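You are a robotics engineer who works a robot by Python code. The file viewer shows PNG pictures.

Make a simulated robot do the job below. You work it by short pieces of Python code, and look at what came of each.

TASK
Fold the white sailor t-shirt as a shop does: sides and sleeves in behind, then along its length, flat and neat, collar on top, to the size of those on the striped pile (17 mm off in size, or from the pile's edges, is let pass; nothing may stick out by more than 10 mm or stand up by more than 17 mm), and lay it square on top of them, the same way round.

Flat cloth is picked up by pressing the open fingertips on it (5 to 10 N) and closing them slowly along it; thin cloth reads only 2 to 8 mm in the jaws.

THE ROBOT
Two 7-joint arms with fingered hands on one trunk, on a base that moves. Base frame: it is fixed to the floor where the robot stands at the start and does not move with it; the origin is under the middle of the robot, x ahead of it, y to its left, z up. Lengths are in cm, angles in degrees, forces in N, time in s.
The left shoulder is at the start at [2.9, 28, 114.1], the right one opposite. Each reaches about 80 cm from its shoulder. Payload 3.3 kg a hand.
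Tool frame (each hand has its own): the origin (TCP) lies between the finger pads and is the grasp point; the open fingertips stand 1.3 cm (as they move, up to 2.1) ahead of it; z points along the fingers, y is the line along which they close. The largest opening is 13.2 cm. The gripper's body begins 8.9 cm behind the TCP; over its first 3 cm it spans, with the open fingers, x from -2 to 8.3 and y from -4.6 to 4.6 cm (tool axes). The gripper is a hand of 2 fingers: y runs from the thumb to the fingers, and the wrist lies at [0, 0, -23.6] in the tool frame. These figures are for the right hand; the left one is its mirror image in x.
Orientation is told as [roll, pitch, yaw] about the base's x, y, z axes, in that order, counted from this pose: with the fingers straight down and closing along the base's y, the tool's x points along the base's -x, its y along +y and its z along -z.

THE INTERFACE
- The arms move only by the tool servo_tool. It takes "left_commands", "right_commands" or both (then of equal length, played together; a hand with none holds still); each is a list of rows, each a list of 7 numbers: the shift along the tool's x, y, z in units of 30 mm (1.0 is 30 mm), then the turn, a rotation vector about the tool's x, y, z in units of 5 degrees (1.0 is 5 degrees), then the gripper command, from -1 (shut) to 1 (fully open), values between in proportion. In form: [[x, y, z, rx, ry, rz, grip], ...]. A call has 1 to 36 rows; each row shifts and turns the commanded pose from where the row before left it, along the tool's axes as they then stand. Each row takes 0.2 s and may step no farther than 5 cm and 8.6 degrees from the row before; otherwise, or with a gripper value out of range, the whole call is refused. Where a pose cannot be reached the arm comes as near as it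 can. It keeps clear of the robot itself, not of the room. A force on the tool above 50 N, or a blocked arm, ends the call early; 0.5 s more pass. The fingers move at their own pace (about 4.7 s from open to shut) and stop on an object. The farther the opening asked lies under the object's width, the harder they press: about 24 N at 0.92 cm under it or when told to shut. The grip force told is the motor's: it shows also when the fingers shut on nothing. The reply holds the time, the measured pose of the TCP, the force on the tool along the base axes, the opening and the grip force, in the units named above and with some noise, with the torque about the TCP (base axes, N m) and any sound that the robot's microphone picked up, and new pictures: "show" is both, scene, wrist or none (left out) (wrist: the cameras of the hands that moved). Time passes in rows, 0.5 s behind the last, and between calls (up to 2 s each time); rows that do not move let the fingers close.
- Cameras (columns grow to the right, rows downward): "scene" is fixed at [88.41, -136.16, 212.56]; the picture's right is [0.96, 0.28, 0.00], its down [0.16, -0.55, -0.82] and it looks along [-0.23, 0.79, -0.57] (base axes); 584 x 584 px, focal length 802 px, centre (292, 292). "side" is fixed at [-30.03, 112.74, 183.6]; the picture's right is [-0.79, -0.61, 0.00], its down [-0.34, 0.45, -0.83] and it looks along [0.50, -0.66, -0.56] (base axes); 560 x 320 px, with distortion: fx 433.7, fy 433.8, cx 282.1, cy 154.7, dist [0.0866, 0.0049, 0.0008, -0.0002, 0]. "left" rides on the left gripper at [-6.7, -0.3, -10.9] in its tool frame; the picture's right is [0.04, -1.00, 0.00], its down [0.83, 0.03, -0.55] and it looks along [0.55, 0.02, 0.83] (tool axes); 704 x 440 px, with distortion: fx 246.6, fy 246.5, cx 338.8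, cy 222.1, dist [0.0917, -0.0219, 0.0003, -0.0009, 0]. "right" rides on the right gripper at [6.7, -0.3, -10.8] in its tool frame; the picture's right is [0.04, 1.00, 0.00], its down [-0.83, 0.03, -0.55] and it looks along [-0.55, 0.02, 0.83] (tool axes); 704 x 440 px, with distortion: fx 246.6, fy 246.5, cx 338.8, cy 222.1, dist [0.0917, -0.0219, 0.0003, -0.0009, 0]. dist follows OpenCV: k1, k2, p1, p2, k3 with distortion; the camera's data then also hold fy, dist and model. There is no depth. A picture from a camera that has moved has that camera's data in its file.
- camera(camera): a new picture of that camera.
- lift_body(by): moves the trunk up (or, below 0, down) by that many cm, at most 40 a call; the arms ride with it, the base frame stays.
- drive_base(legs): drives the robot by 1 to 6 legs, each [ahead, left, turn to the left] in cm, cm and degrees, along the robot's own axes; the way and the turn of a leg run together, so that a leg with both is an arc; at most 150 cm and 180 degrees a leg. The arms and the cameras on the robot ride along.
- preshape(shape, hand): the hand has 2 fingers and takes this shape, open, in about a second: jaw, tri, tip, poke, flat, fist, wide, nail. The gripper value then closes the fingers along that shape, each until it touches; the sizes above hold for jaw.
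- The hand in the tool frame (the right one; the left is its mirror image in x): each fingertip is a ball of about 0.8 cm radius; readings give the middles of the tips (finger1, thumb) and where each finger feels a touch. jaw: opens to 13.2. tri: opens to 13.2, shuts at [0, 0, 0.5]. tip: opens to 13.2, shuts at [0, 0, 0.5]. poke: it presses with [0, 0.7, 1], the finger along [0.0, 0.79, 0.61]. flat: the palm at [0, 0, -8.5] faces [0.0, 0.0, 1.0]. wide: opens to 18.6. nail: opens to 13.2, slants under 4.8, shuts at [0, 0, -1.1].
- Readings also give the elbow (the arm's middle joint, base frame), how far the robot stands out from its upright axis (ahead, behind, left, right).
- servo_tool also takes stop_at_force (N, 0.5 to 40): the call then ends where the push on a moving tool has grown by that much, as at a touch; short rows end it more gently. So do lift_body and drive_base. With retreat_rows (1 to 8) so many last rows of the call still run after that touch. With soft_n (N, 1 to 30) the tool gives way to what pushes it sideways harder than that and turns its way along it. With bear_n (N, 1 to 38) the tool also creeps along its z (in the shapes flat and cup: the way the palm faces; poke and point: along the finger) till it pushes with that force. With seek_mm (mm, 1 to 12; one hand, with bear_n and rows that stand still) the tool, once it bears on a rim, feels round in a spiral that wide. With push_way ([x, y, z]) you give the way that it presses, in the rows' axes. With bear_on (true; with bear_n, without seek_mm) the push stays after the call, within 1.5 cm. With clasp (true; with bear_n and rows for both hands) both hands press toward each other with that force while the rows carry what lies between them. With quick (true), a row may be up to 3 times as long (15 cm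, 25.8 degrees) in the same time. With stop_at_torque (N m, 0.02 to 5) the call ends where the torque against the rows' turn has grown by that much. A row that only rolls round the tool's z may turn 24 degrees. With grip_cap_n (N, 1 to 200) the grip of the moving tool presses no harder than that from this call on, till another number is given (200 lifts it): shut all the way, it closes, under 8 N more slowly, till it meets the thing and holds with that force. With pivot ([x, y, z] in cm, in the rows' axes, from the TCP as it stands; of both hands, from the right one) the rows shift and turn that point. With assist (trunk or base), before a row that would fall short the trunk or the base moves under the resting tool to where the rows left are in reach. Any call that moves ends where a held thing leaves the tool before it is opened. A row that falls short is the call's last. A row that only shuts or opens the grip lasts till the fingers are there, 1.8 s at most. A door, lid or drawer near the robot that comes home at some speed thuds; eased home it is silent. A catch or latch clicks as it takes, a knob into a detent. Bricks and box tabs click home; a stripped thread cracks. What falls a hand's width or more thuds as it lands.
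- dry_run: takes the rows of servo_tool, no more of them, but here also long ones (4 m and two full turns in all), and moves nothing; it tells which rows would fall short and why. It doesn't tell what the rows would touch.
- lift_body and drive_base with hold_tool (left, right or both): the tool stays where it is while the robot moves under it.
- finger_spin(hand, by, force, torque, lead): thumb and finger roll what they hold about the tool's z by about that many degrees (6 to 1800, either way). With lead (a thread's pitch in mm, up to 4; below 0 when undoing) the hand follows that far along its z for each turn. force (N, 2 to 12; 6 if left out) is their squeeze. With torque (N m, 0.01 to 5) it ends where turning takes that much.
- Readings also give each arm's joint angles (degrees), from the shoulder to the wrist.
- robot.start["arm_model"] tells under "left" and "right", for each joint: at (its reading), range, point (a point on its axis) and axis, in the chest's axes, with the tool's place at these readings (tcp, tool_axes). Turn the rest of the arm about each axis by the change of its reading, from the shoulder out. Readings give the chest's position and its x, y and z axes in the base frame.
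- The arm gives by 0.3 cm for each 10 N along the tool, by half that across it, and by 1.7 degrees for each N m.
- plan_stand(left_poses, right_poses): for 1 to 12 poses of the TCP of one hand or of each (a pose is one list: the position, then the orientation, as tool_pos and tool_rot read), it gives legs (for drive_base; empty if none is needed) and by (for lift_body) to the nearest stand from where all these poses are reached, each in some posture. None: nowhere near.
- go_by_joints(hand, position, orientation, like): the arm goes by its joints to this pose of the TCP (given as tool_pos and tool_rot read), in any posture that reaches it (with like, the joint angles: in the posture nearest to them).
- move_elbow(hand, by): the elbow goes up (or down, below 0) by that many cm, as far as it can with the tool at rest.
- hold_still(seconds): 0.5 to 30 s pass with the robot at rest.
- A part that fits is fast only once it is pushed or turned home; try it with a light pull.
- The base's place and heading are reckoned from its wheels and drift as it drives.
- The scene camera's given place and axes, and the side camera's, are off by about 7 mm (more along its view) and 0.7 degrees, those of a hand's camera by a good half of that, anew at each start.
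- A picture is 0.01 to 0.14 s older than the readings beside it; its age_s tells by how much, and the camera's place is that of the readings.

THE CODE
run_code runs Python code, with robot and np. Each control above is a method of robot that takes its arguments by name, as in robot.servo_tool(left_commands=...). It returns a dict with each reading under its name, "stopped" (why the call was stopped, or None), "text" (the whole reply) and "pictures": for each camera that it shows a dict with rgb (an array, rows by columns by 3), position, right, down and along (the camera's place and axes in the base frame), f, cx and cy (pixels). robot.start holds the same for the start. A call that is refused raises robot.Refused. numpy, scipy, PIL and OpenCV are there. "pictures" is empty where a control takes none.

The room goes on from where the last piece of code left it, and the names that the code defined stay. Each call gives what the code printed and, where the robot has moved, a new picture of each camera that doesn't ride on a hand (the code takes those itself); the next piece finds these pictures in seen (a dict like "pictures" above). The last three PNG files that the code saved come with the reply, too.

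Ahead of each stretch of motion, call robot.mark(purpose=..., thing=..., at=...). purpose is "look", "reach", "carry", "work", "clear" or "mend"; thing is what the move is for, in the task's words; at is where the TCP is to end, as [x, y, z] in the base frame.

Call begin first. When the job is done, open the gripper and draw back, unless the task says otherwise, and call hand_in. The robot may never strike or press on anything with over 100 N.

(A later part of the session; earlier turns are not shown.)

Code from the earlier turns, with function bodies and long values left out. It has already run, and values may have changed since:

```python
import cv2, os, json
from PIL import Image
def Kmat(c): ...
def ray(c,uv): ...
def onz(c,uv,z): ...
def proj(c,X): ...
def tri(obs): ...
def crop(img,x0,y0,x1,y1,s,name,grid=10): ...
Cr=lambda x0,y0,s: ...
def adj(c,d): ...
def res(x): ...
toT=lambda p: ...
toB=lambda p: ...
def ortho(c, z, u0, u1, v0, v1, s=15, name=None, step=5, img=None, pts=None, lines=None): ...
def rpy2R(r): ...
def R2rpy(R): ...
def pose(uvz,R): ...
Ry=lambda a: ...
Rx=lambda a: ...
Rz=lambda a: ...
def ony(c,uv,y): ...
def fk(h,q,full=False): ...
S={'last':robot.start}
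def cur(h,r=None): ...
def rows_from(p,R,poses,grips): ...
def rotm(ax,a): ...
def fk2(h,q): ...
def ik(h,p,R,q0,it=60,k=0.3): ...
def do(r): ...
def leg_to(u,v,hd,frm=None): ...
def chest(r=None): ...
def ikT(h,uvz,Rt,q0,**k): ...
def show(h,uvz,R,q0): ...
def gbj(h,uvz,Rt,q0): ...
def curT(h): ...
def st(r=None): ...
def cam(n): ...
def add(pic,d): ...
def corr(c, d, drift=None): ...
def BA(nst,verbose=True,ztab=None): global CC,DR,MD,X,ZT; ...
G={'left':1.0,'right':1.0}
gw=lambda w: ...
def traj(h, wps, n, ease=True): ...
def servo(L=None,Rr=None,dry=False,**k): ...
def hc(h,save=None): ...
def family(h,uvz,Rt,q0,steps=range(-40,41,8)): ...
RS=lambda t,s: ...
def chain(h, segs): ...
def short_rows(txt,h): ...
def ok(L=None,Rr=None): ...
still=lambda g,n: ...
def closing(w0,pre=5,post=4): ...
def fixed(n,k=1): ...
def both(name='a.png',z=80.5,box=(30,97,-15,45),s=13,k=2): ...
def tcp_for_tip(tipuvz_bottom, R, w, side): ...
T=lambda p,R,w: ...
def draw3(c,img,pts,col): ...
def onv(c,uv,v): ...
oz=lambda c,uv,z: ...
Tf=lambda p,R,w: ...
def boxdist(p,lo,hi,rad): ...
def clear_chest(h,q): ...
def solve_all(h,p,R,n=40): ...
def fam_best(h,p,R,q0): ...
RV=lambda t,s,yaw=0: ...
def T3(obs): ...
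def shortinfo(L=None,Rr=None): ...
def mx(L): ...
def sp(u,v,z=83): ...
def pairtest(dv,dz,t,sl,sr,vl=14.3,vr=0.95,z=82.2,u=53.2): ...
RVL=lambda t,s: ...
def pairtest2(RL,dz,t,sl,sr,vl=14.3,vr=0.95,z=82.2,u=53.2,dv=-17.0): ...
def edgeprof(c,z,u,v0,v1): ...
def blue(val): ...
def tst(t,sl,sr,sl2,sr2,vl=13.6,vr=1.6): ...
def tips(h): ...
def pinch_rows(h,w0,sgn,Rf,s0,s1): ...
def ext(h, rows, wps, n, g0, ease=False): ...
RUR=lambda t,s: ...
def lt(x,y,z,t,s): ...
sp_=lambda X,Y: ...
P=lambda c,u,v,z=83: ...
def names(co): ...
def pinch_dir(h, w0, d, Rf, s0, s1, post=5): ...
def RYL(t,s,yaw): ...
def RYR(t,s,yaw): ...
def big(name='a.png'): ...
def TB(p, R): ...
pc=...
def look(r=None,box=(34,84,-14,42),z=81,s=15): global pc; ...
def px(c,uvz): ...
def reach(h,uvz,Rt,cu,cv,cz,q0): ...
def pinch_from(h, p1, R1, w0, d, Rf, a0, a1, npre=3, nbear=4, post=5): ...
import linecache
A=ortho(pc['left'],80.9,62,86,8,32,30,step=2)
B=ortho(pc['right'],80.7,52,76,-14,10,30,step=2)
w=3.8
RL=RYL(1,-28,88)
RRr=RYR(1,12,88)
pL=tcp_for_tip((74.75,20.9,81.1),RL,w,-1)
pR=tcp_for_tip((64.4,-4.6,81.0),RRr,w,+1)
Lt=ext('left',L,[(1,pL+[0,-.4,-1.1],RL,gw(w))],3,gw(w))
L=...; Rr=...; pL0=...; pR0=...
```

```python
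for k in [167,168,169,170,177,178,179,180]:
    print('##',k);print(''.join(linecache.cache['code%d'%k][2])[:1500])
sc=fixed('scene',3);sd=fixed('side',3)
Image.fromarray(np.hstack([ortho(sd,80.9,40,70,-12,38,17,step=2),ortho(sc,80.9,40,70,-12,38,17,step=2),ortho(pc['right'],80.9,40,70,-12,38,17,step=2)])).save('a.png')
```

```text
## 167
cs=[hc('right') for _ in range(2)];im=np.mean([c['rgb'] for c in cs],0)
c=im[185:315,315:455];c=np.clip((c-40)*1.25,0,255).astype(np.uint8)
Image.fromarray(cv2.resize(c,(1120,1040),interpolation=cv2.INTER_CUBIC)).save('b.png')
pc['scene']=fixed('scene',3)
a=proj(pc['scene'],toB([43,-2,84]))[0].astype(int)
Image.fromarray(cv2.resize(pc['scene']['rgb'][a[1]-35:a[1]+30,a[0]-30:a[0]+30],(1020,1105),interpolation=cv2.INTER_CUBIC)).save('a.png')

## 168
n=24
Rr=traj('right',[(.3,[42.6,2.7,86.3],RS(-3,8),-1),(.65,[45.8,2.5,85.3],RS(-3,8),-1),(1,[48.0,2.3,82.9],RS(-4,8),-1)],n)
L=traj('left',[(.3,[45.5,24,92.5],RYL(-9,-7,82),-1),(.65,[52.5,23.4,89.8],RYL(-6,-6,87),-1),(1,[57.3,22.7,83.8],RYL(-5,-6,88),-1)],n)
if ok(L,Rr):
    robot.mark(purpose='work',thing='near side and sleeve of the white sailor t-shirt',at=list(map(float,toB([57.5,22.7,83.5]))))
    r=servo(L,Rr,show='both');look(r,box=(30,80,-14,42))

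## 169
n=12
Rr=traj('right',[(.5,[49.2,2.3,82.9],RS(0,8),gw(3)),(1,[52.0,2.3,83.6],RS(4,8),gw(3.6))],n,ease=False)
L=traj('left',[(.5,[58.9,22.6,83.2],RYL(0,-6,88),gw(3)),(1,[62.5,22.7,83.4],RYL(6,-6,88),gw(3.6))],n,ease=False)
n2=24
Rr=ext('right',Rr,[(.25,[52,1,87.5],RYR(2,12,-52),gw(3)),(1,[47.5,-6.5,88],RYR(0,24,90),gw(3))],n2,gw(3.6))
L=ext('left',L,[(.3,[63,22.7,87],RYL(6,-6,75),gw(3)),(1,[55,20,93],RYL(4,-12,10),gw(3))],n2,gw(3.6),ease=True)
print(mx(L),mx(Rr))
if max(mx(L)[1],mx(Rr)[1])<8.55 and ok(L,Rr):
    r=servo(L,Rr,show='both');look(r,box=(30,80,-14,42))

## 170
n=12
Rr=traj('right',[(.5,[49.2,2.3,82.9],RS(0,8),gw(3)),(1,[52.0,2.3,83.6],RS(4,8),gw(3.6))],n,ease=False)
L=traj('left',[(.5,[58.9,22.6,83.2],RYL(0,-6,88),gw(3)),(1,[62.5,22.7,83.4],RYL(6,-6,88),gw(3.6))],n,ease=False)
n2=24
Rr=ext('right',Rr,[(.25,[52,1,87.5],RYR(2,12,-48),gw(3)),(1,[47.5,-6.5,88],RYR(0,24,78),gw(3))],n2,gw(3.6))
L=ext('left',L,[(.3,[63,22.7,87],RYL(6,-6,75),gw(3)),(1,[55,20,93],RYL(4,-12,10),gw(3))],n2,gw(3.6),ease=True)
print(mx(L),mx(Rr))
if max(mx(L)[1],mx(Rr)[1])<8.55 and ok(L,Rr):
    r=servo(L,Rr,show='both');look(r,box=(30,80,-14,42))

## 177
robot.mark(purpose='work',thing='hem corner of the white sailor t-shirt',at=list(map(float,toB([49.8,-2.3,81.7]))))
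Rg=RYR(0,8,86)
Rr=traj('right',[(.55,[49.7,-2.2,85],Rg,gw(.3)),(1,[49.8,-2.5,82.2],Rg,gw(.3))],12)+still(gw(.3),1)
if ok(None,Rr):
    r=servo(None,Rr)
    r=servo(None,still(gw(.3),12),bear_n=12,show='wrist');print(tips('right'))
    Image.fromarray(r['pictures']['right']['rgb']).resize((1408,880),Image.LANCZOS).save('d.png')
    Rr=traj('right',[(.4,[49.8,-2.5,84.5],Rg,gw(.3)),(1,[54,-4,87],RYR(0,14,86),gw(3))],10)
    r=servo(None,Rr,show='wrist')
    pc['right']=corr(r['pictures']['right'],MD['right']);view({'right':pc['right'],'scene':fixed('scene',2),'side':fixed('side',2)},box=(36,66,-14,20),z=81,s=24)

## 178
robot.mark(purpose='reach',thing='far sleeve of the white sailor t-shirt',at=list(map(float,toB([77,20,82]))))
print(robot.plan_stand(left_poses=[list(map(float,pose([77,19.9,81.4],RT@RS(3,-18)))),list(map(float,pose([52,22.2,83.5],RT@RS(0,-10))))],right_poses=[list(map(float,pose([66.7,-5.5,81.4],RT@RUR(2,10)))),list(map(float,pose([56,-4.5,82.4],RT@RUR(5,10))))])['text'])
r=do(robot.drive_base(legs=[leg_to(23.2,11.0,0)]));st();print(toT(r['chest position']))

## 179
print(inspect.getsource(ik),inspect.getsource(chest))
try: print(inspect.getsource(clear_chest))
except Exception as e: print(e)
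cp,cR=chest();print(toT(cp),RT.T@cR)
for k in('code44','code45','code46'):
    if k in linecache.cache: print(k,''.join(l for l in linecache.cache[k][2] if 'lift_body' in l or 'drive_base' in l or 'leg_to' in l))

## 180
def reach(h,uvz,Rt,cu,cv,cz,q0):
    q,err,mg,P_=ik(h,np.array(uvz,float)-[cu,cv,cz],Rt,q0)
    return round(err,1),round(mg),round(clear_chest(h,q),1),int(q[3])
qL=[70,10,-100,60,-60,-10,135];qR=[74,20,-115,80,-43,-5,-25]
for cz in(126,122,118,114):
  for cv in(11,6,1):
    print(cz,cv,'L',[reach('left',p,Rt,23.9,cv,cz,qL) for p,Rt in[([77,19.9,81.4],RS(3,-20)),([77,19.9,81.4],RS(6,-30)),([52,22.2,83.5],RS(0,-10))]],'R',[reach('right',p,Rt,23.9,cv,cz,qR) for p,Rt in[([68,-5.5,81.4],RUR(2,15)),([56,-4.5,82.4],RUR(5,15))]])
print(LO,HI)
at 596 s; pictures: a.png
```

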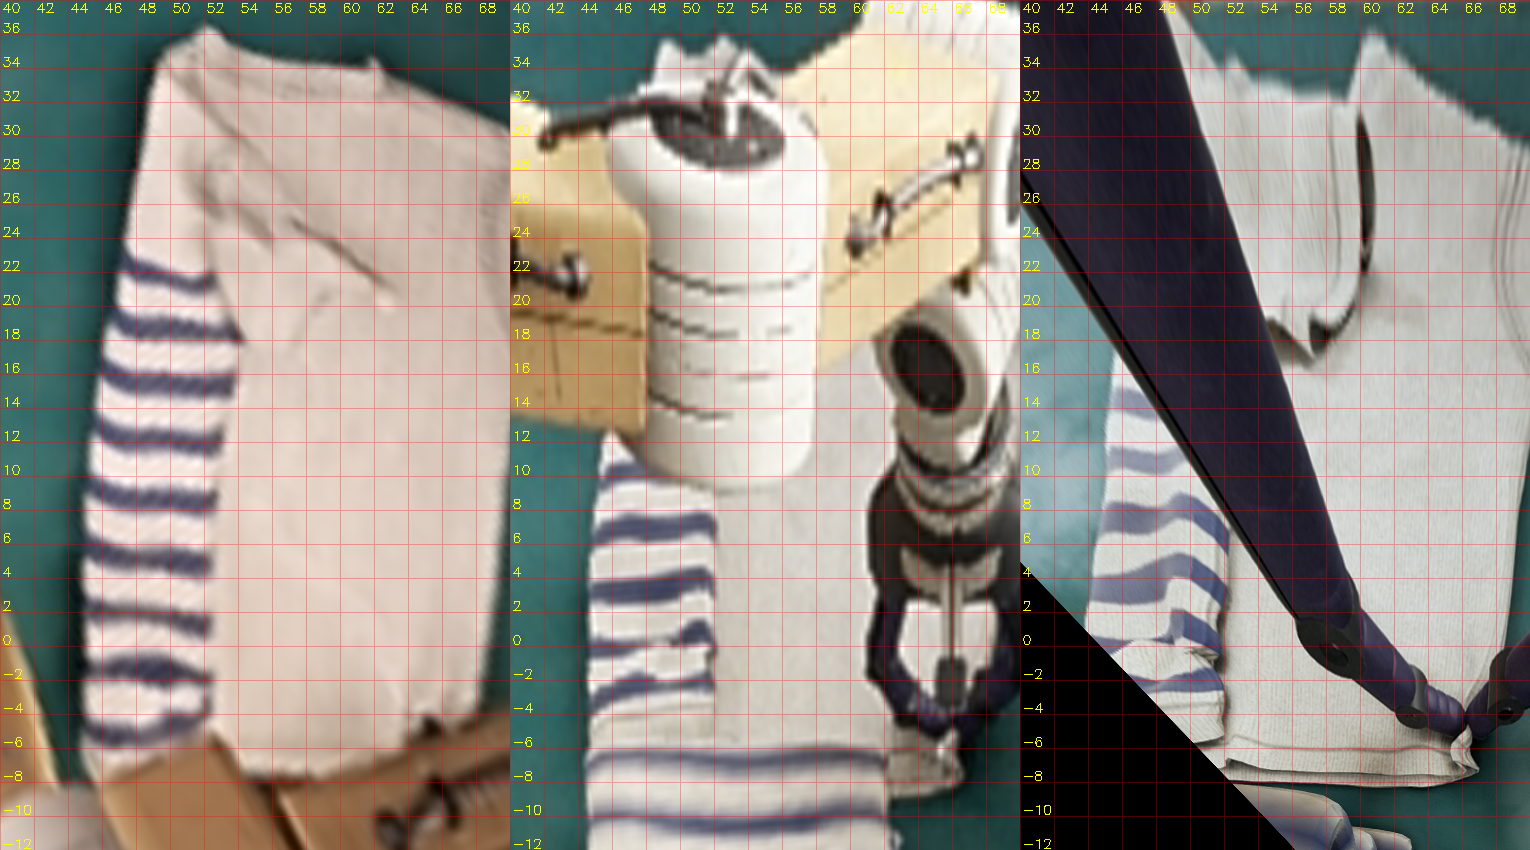

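```python
n=28
for (te,se,ye) in [(-6,-10,76),(-10,-12,74),(-12,-16,70),(-14,-20,66)]:
    L=traj('left',[(.14,[75.2,20.5,84.6],RYL(1,-27,88),-1),(.32,[70.8,21.0,89.4],RYL(1,-24,86),-1),(.52,[64.2,21.8,91.8],RYL(te*.3,(-24+se)/2,(86+ye)/2),-1),(.74,[57.2,22.6,89.6],RYL(te*.7,se,ye+2),-1),(1,[52.1,23.2,84.6],RYL(te,se,ye),-1)],n)
    Rr=traj('right',[(.14,[65.7,-4.55,82.6],RYR(1,12,88),-1),(.32,[64.3,-4.5,84.4],RYR(1,12,88),-1),(.52,[62.0,-4.45,85.3],RYR(2,12,87),-1),(.74,[59.7,-4.4,84.6],RYR(3,12,86),-1),(1,[58.0,-4.3,83.0],RYR(4,12,85),-1)],n)
    Lt=ext('left',L,[(1,[49,23.5,83.6],RYL(te-4,se,ye),-1)],4,-1)
    print(te,se,ye,mx(L),mx(Rr))
    if ok(Lt,Rr+still(-1,4)):
        robot.mark(purpose='work',thing='far side and sleeve of the white sailor t-shirt, folded in',at=list(map(float,toB([52,23.2,84]))))
        r=servo(L,Rr,show='both');look(r,box=(36,76,-14,42),z=81,s=15);break
```

```text
-6 -10 76 (2.08, 2.82) (0.74, 0.51)
t 602.4 stopped None
left [52.04 23.12 84.17] z-axis [-0.1  -0.18 -0.98] y [ 0.97 -0.25 -0.06] F [ 0.33 -2.41  1.9 ] w 0.69 gf 11.1 q [91.5, 39.0, -107.2, 120.7, -66.1, -1.1, 155.8] tips [[0.04, 0.72, 0.46], [0.0, -0.94, 0.3]]
right [57.85 -4.24 82.7 ] z-axis [ 0.06  0.21 -0.98] y [-0.99  0.1  -0.04] F [ 0.18 -0.14  0.1 ] w 0.87 gf 11.3 q [86.8, 14.5, -103.4, 102.8, -64.5, -10.3, 1.4] tips [[-0.11, 0.78, 0.21], [0.01, -1.02, 0.3]]
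at 605 s; pictures: scene, side, a.png, b.png, c.png
```

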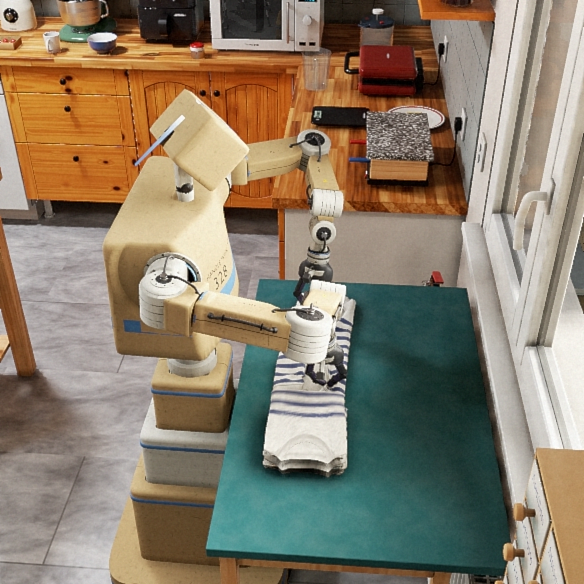

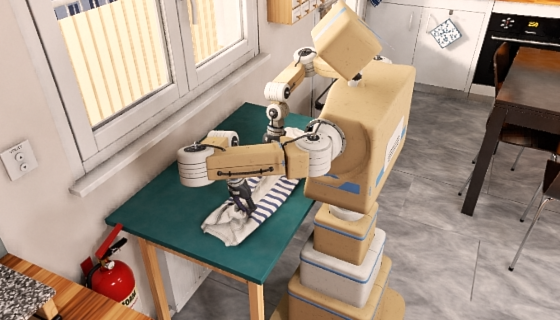

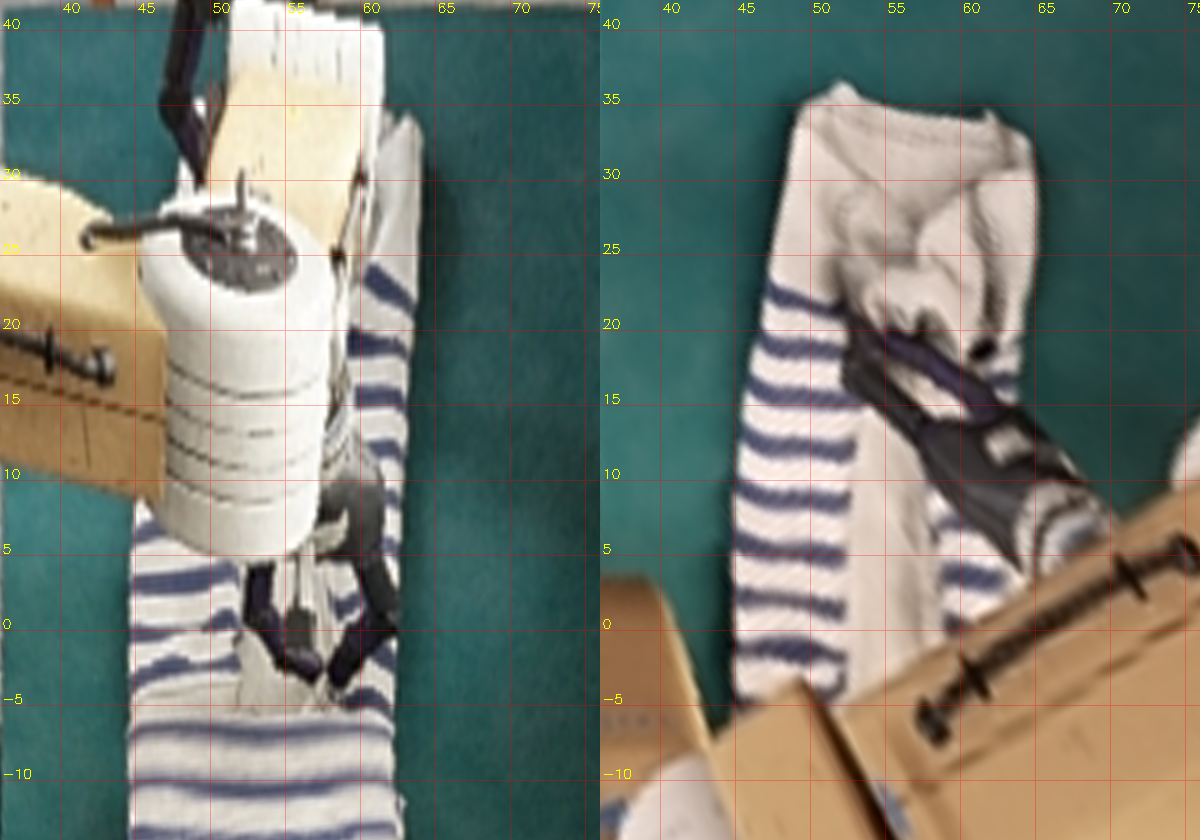

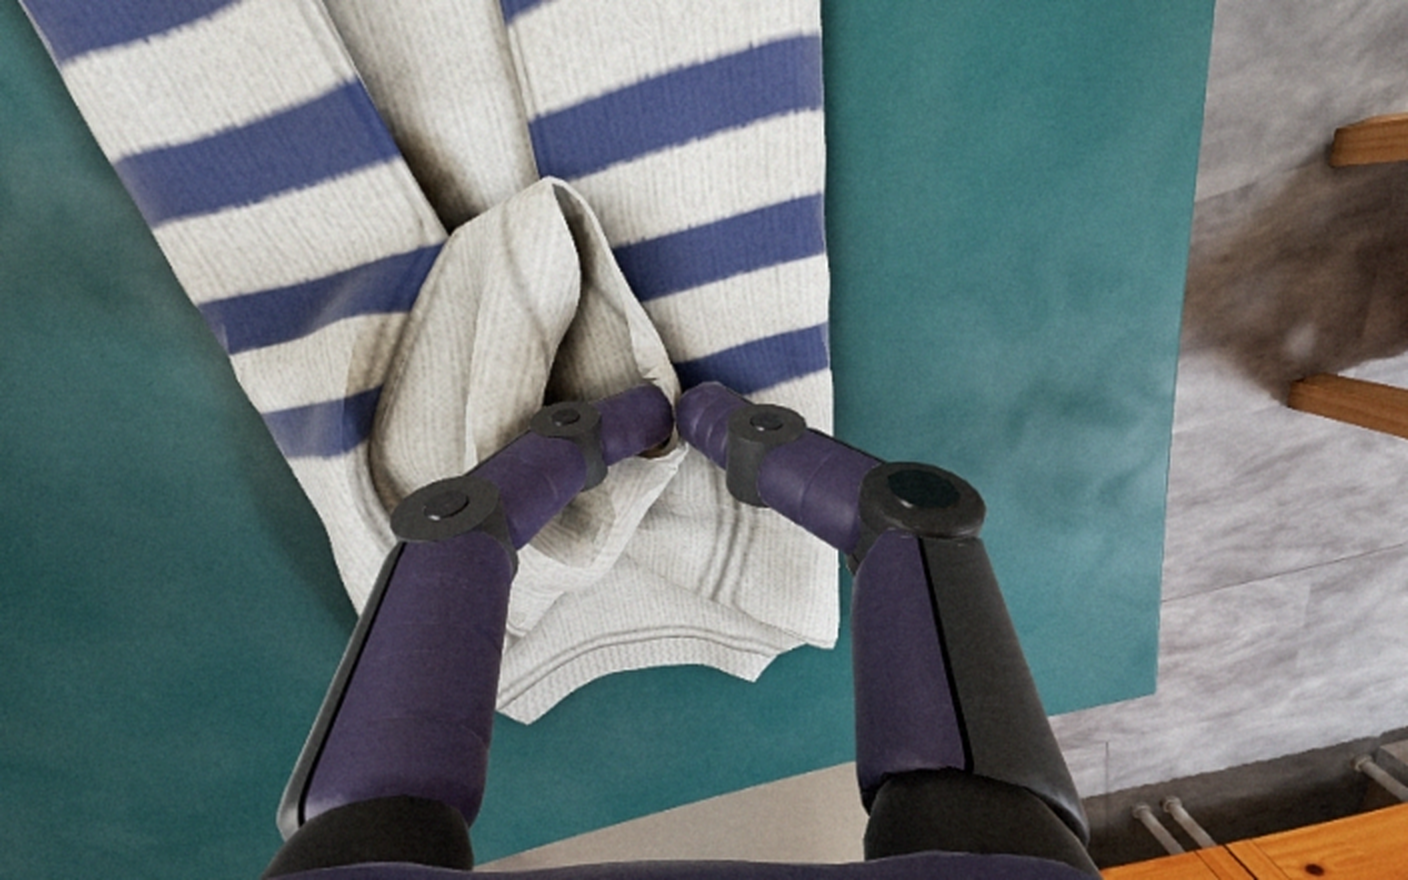

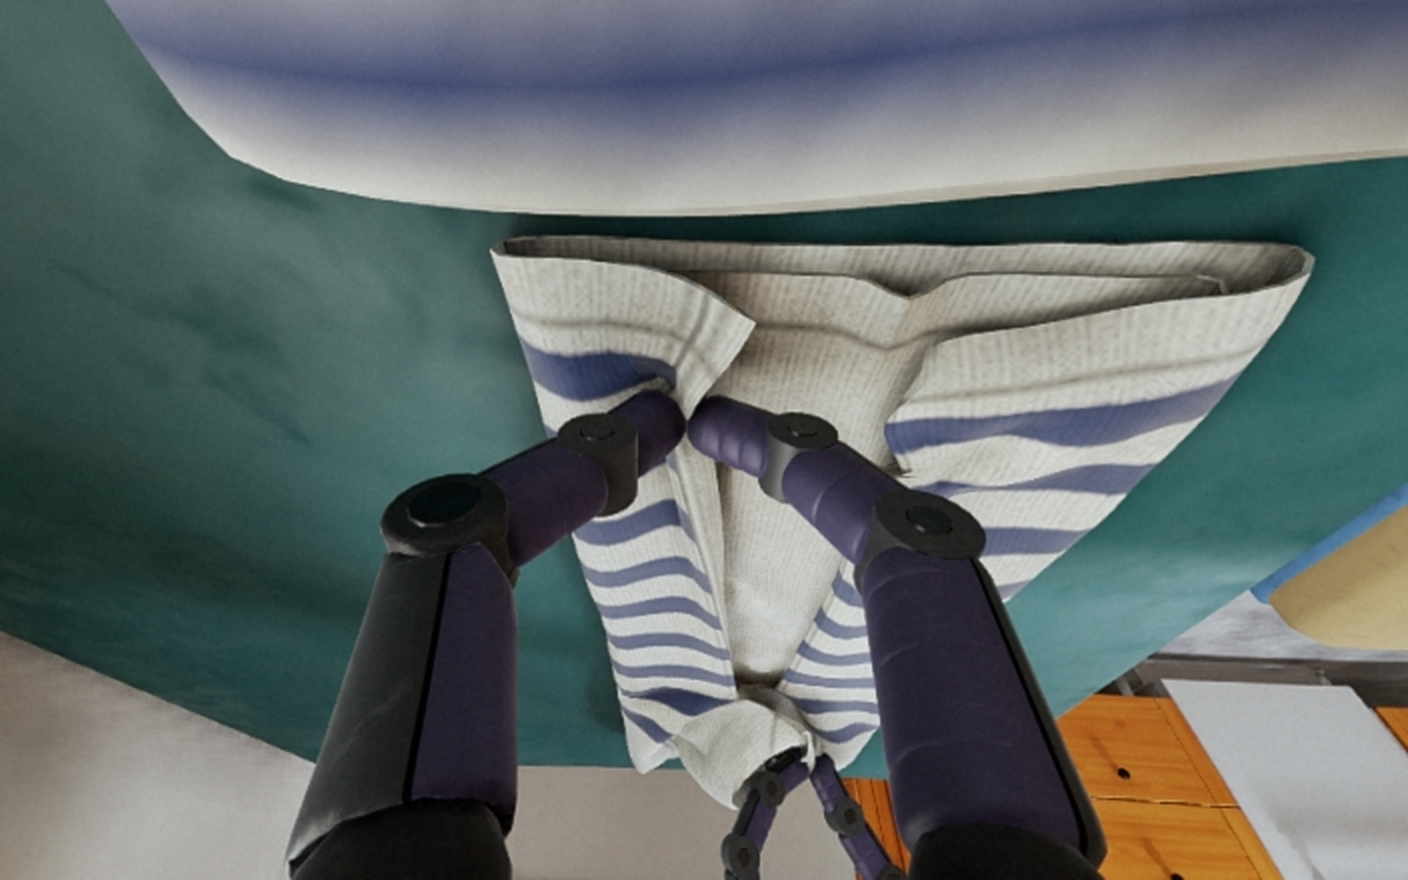

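```python
def avg(h,n=3):
    cs=[hc(h) for _ in range(n)];c=dict(cs[0]);c['rgb']=np.mean([x['rgb'] for x in cs],0).astype(np.uint8);return c
cl=avg('left');cr=avg('right');sd=fixed('side',4);sc=fixed('scene',3)
def crop(c,x0,x1,y0,y1,k,lo=40,g=1.25):
    a=np.clip((c['rgb'][y0:y1,x0:x1].astype(float)-lo)*g,0,255).astype(np.uint8)
    return cv2.resize(a,None,fx=k,fy=k,interpolation=cv2.INTER_CUBIC)
Image.fromarray(crop(cl,130,430,70,370,4)).save('a.png')
Image.fromarray(crop(cr,290,450,315,425,8)).save('b.png')
Image.fromarray(crop(sd,195,285,180,255,13)).save('c.png')
```

```text
at 613 s; pictures: a.png, b.png, c.png
```

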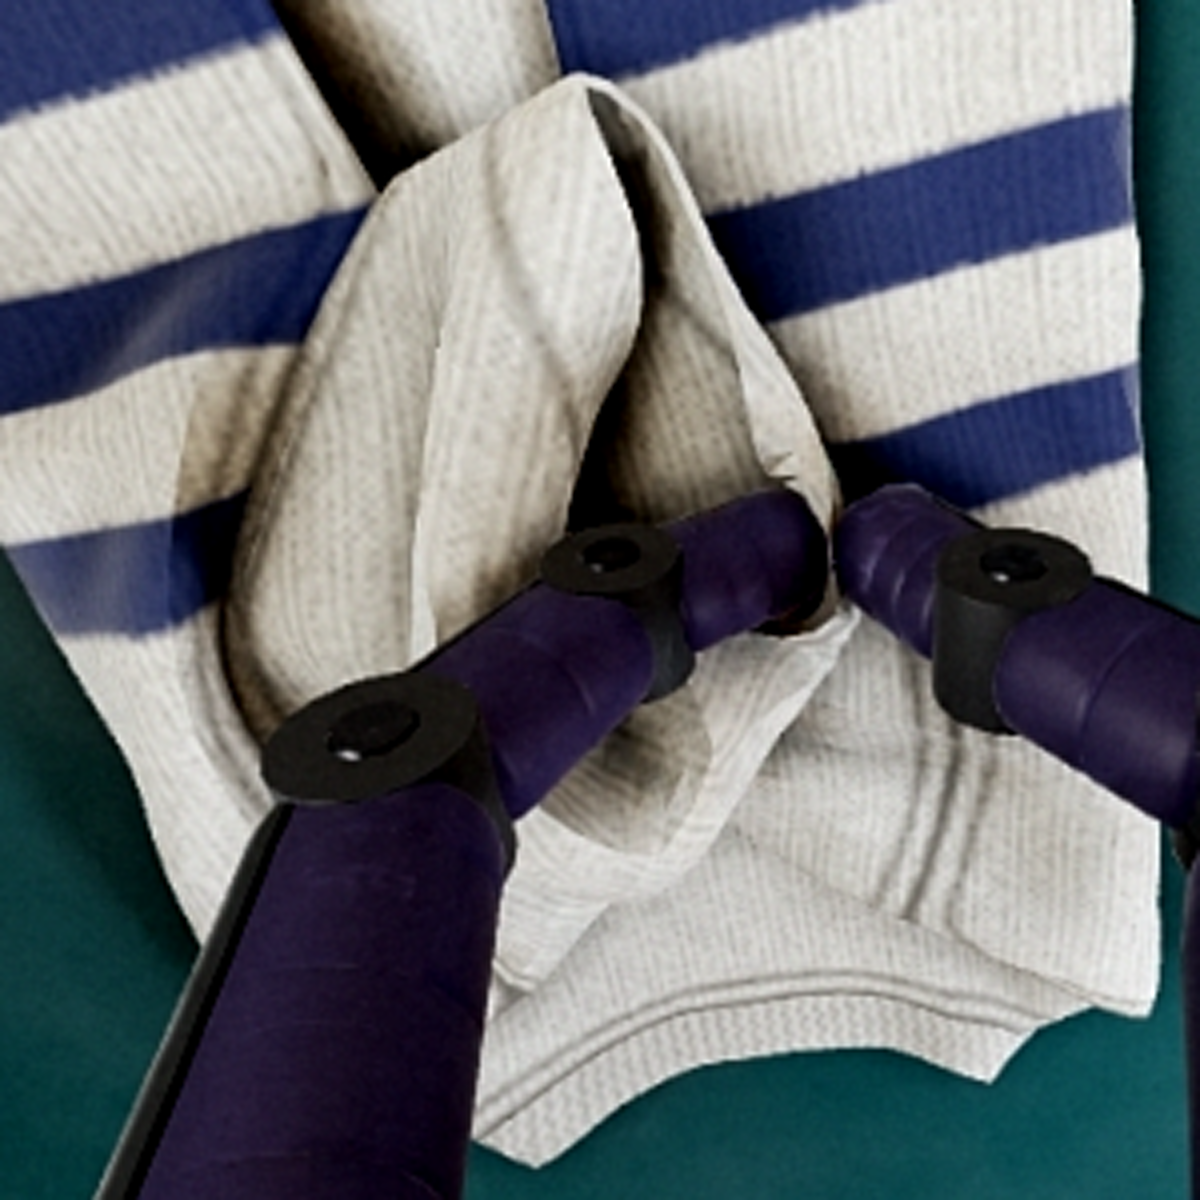

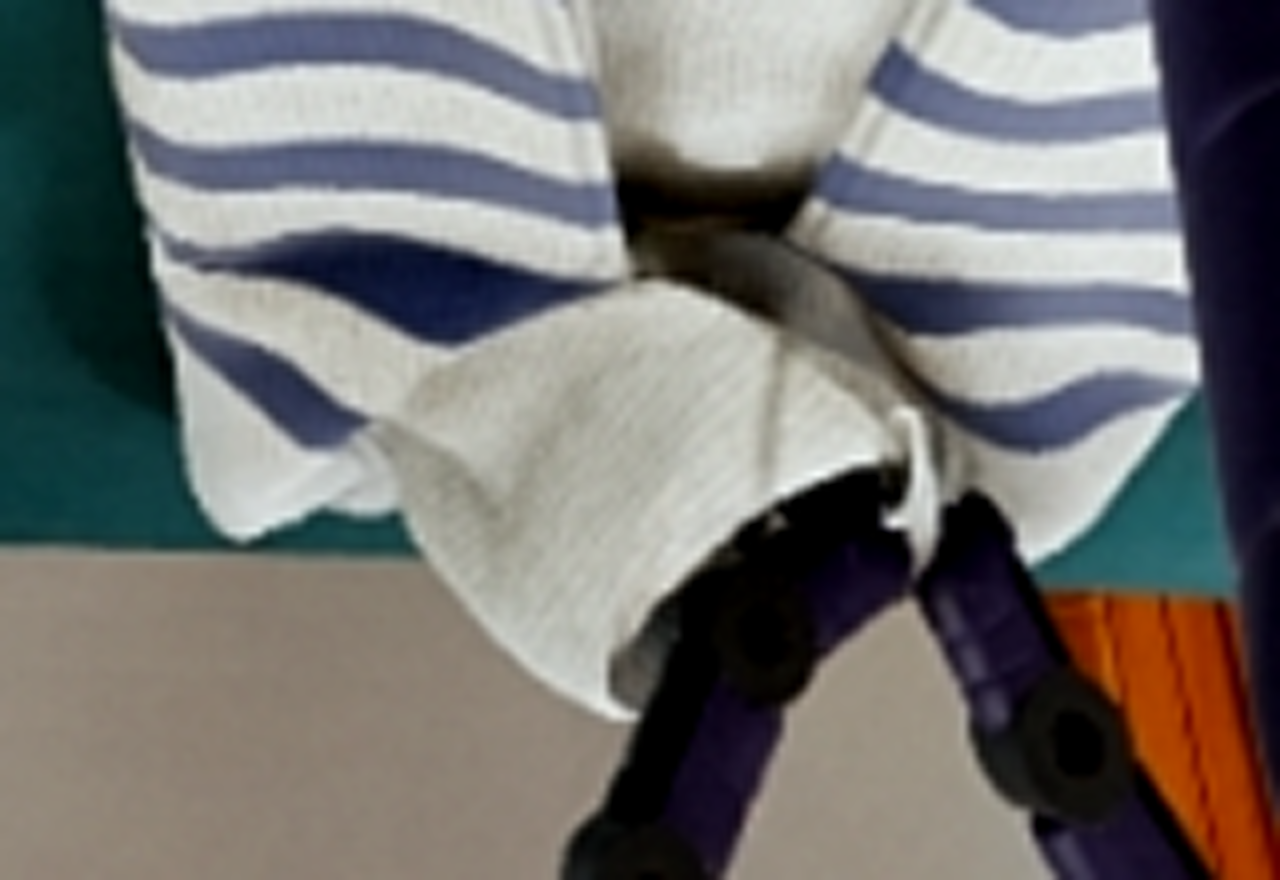

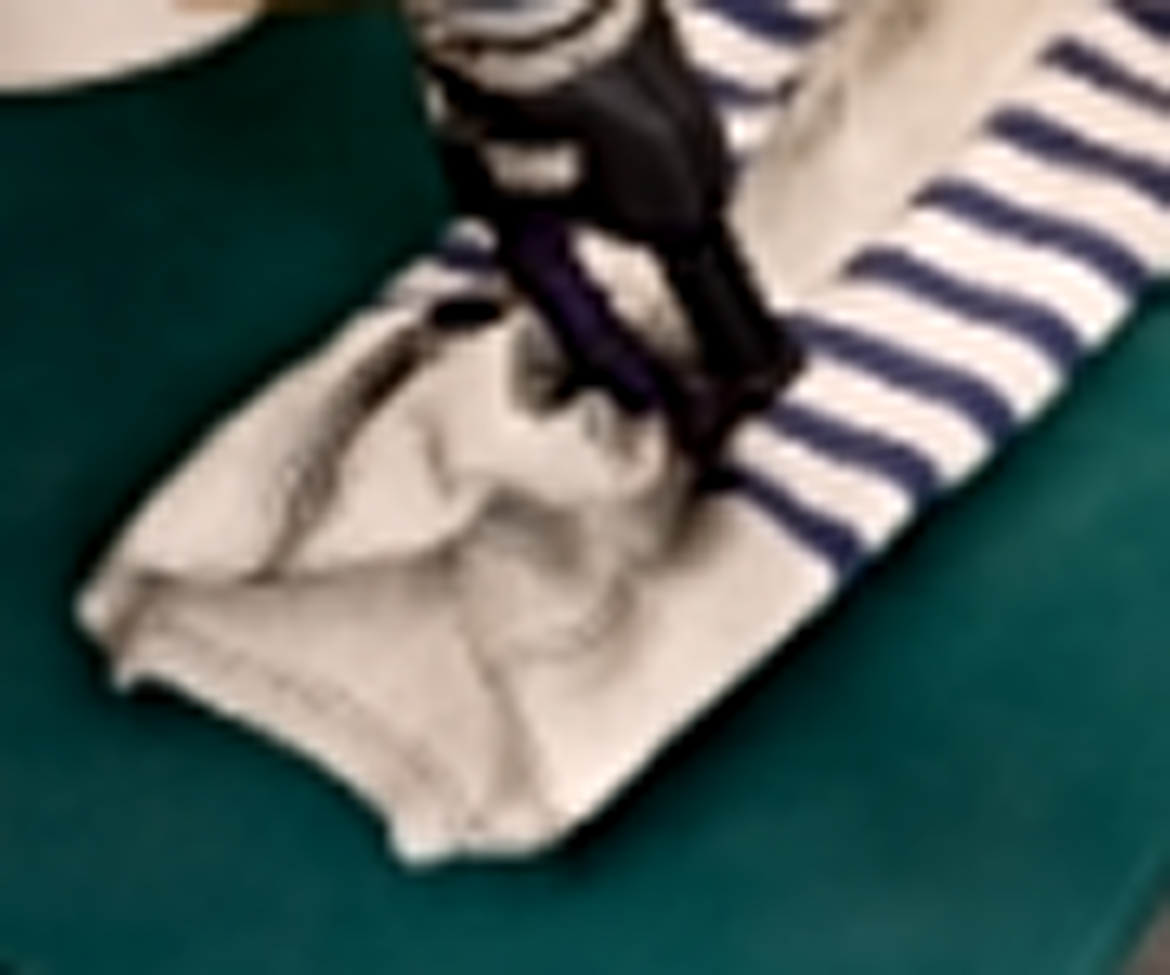

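```python
RLe=RYL(-6,-10,76);RRe=RYR(3,12,85)
L=traj('left',[(1,[51.3,23.3,83.5],RLe,-1)],4,ease=False)
Rr=traj('right',[(1,[57.4,-4.25,82.5],RRe,-1)],4,ease=False)
L=ext('left',L,[(.5,[49.9,23.6,83.6],RYL(-7,-10,76),gw(2.6)),(1,[47.2,24.1,84.0],RYL(-8,-10,76),gw(2.8))],11,-1)
Rr=ext('right',Rr,[(.5,[56.2,-4.15,82.9],RYR(0,12,85),gw(2.6)),(1,[53.9,-4.0,83.5],RYR(-3,12,85),gw(2.8))],11,-1)
L=ext('left',L,[(.35,[46.6,24.1,86.5],RYL(-8,-10,74),gw(2.8)),(1,[50,23.5,91],RYL(-6,-10,72),gw(2.8))],9,gw(2.8),ease=True)
Rr=ext('right',Rr,[(.35,[53.6,-4,85.5],RYR(-2,12,85),gw(2.8)),(1,[56,-4,88],RYR(0,12,86),gw(2.8))],9,gw(2.8),ease=True)
print(mx(L),mx(Rr))
if ok(L,Rr):
    r=servo(L,Rr,show='both');look(r,box=(36,76,-14,42),z=81,s=15)
```

```text
(1.42, 0.74) (0.88, 0.56)
t 618.1 stopped None
left [50.09 23.48 91.02] z-axis [-0.11 -0.17 -0.98] y [ 0.95 -0.32 -0.05] F [ 0.1  -2.06  1.6 ] w 2.82 gf 0.1 q [100.8, 41.8, -100.9, 131.8, -72.3, 8.2, 161.9] tips [[0.02, 2.21, 0.46], [-0.03, -2.24, 0.48]]
right [55.98 -4.07 87.96] z-axis [ 0.01  0.21 -0.98] y [-1.    0.07  0.01] F [-0.1   0.02  0.1 ] w 2.61 gf 0.0 q [92.3, 15.7, -97.8, 109.2, -70.2, -2.7, 6.8] tips [[-0.02, 2.1, 0.53], [0.03, -2.2, 0.49]]
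at 618 s; pictures: scene, side, a.png, b.png, c.png
```

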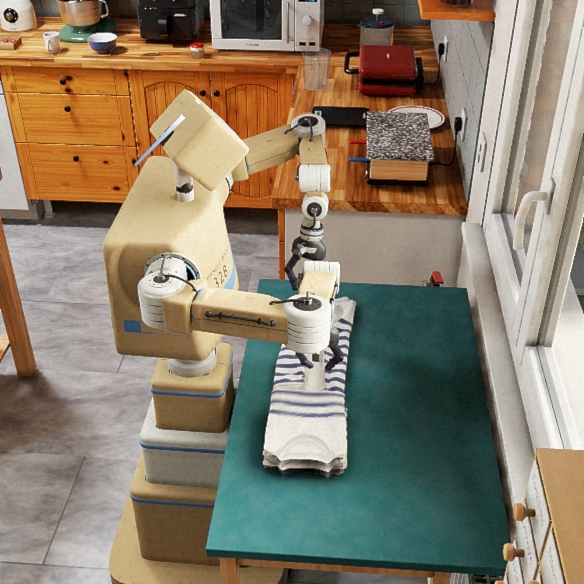

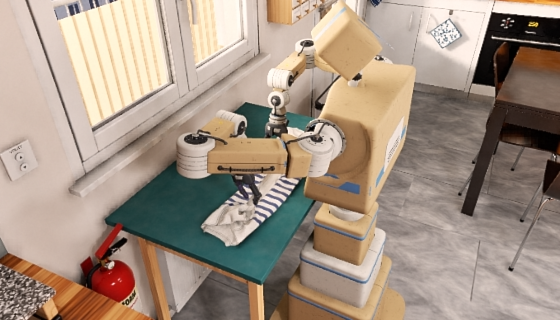

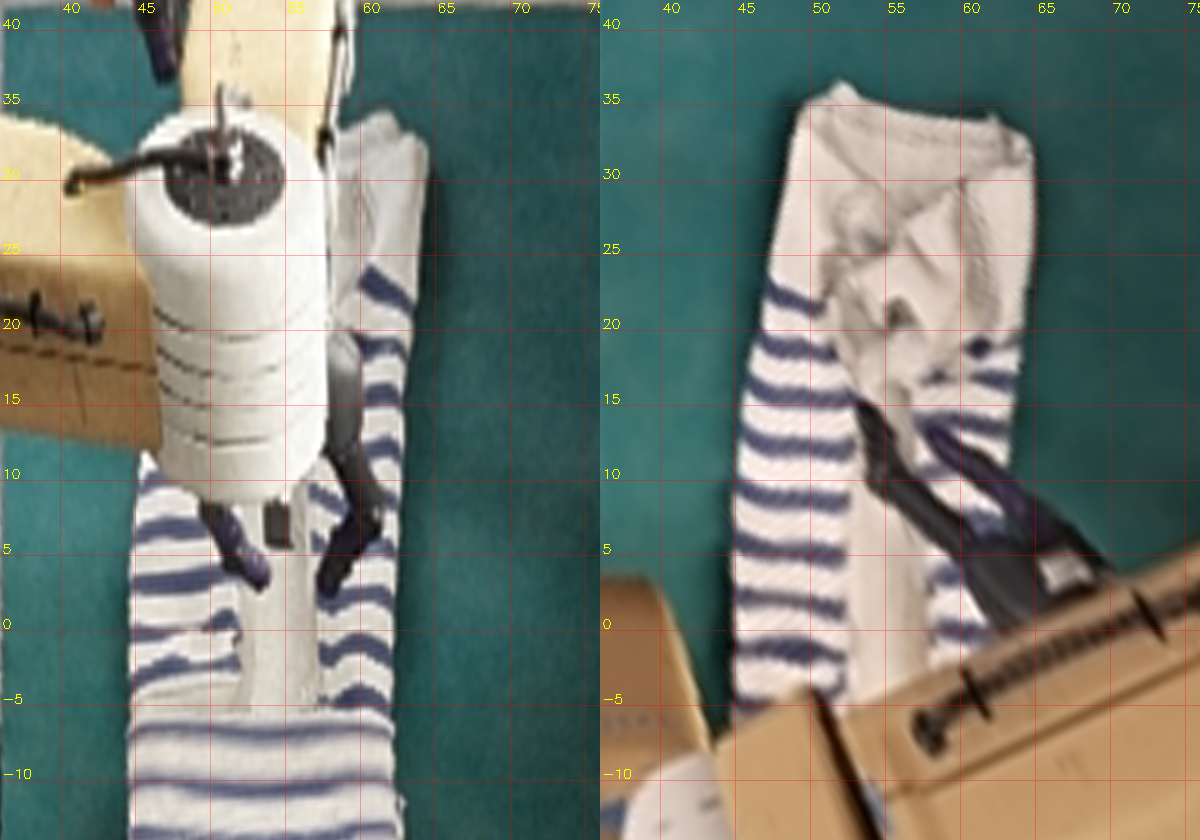

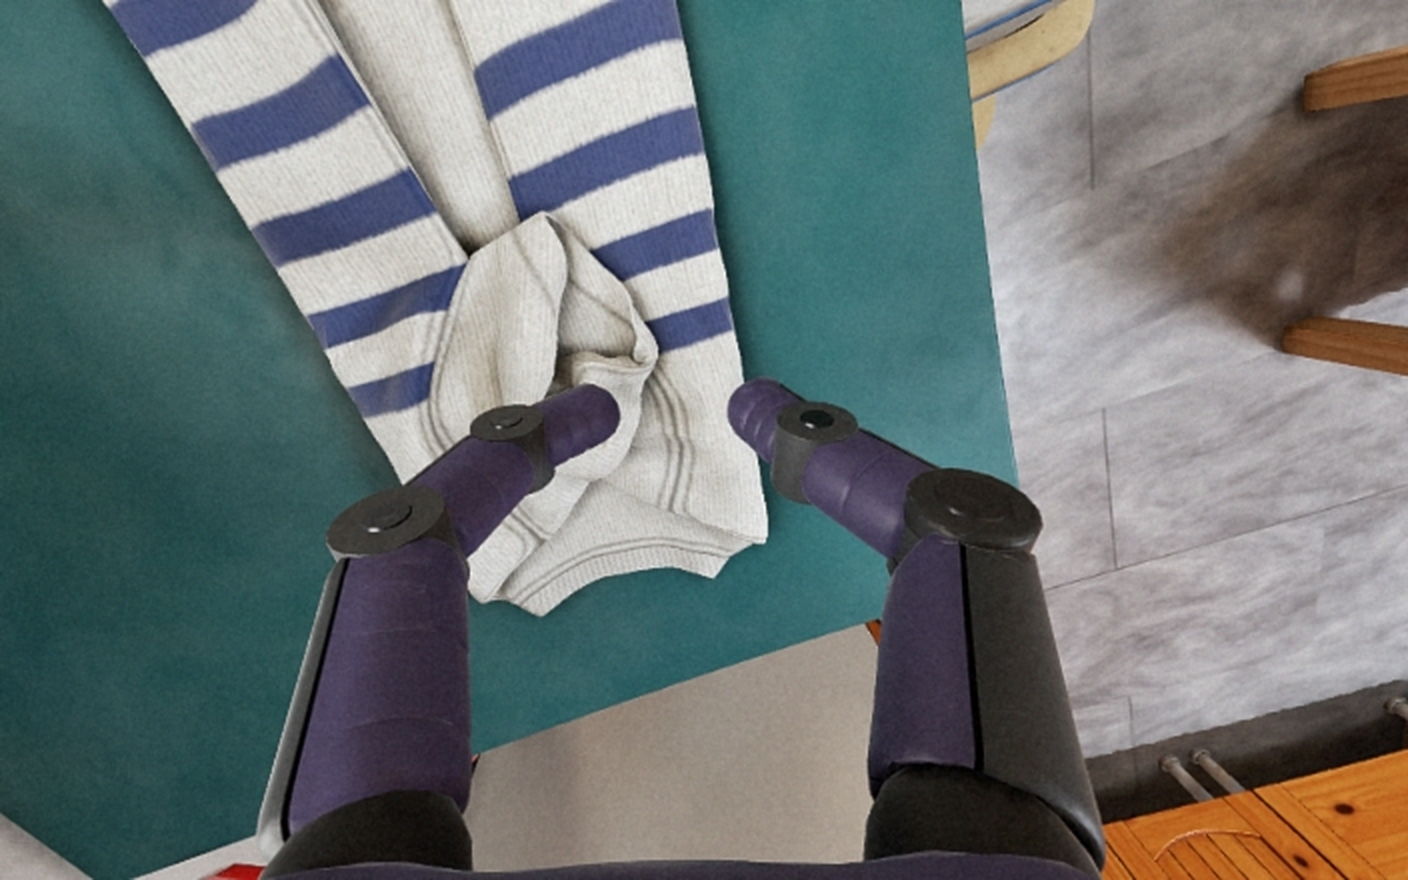

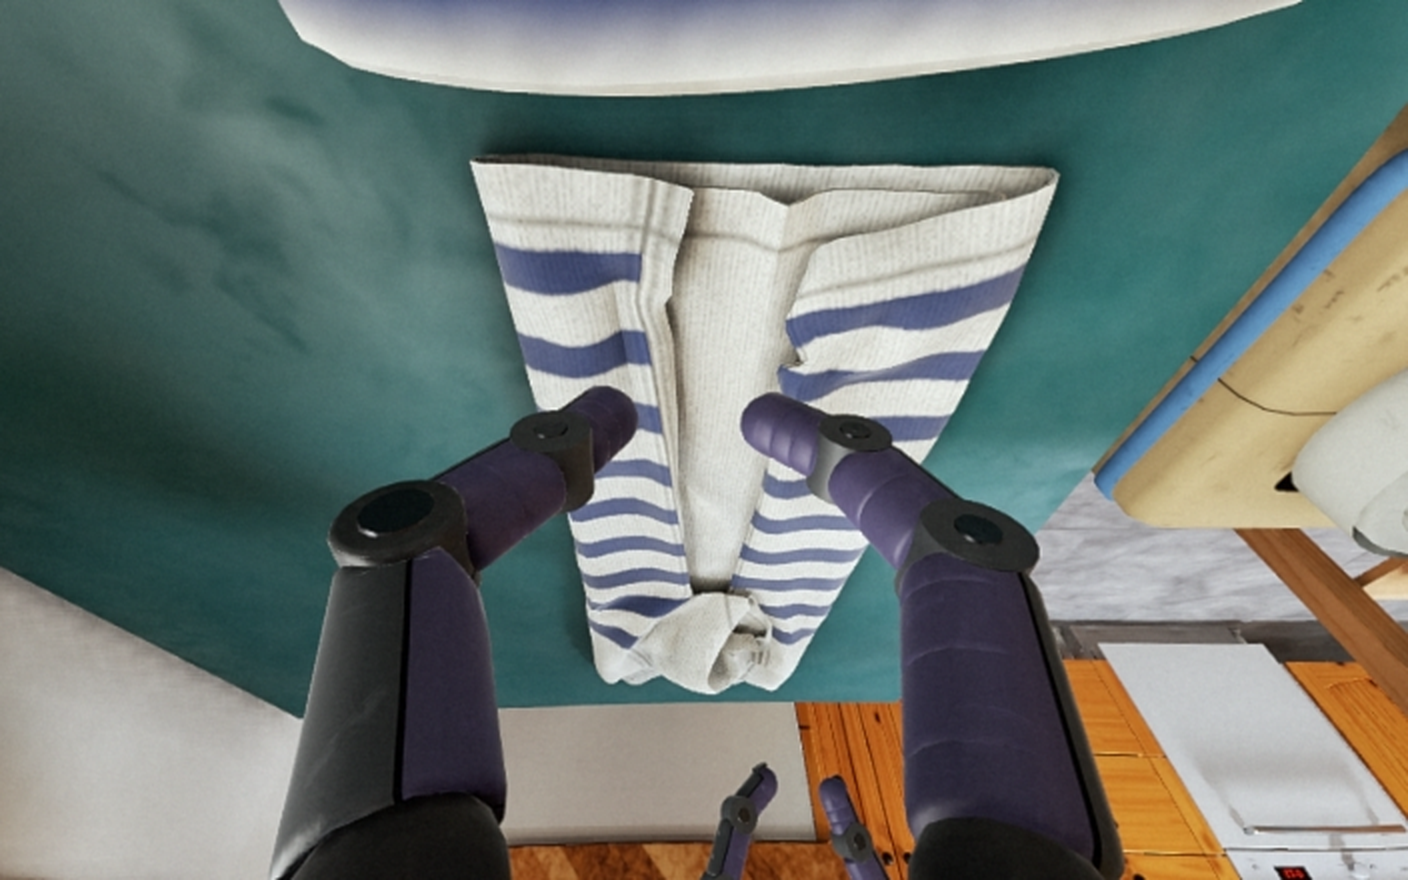

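```python
cl=avg('left');cr=avg('right');sd=fixed('side',4);sc=fixed('scene',3)
Image.fromarray(crop(cl,180,390,90,310,5.5)).save('a.png')
Image.fromarray(crop(cr,285,415,280,360,10)).save('b.png')
Image.fromarray(crop(sd,195,285,180,255,13)).save('c.png')
```

```text
at 618 s; pictures: a.png, b.png, c.png
```

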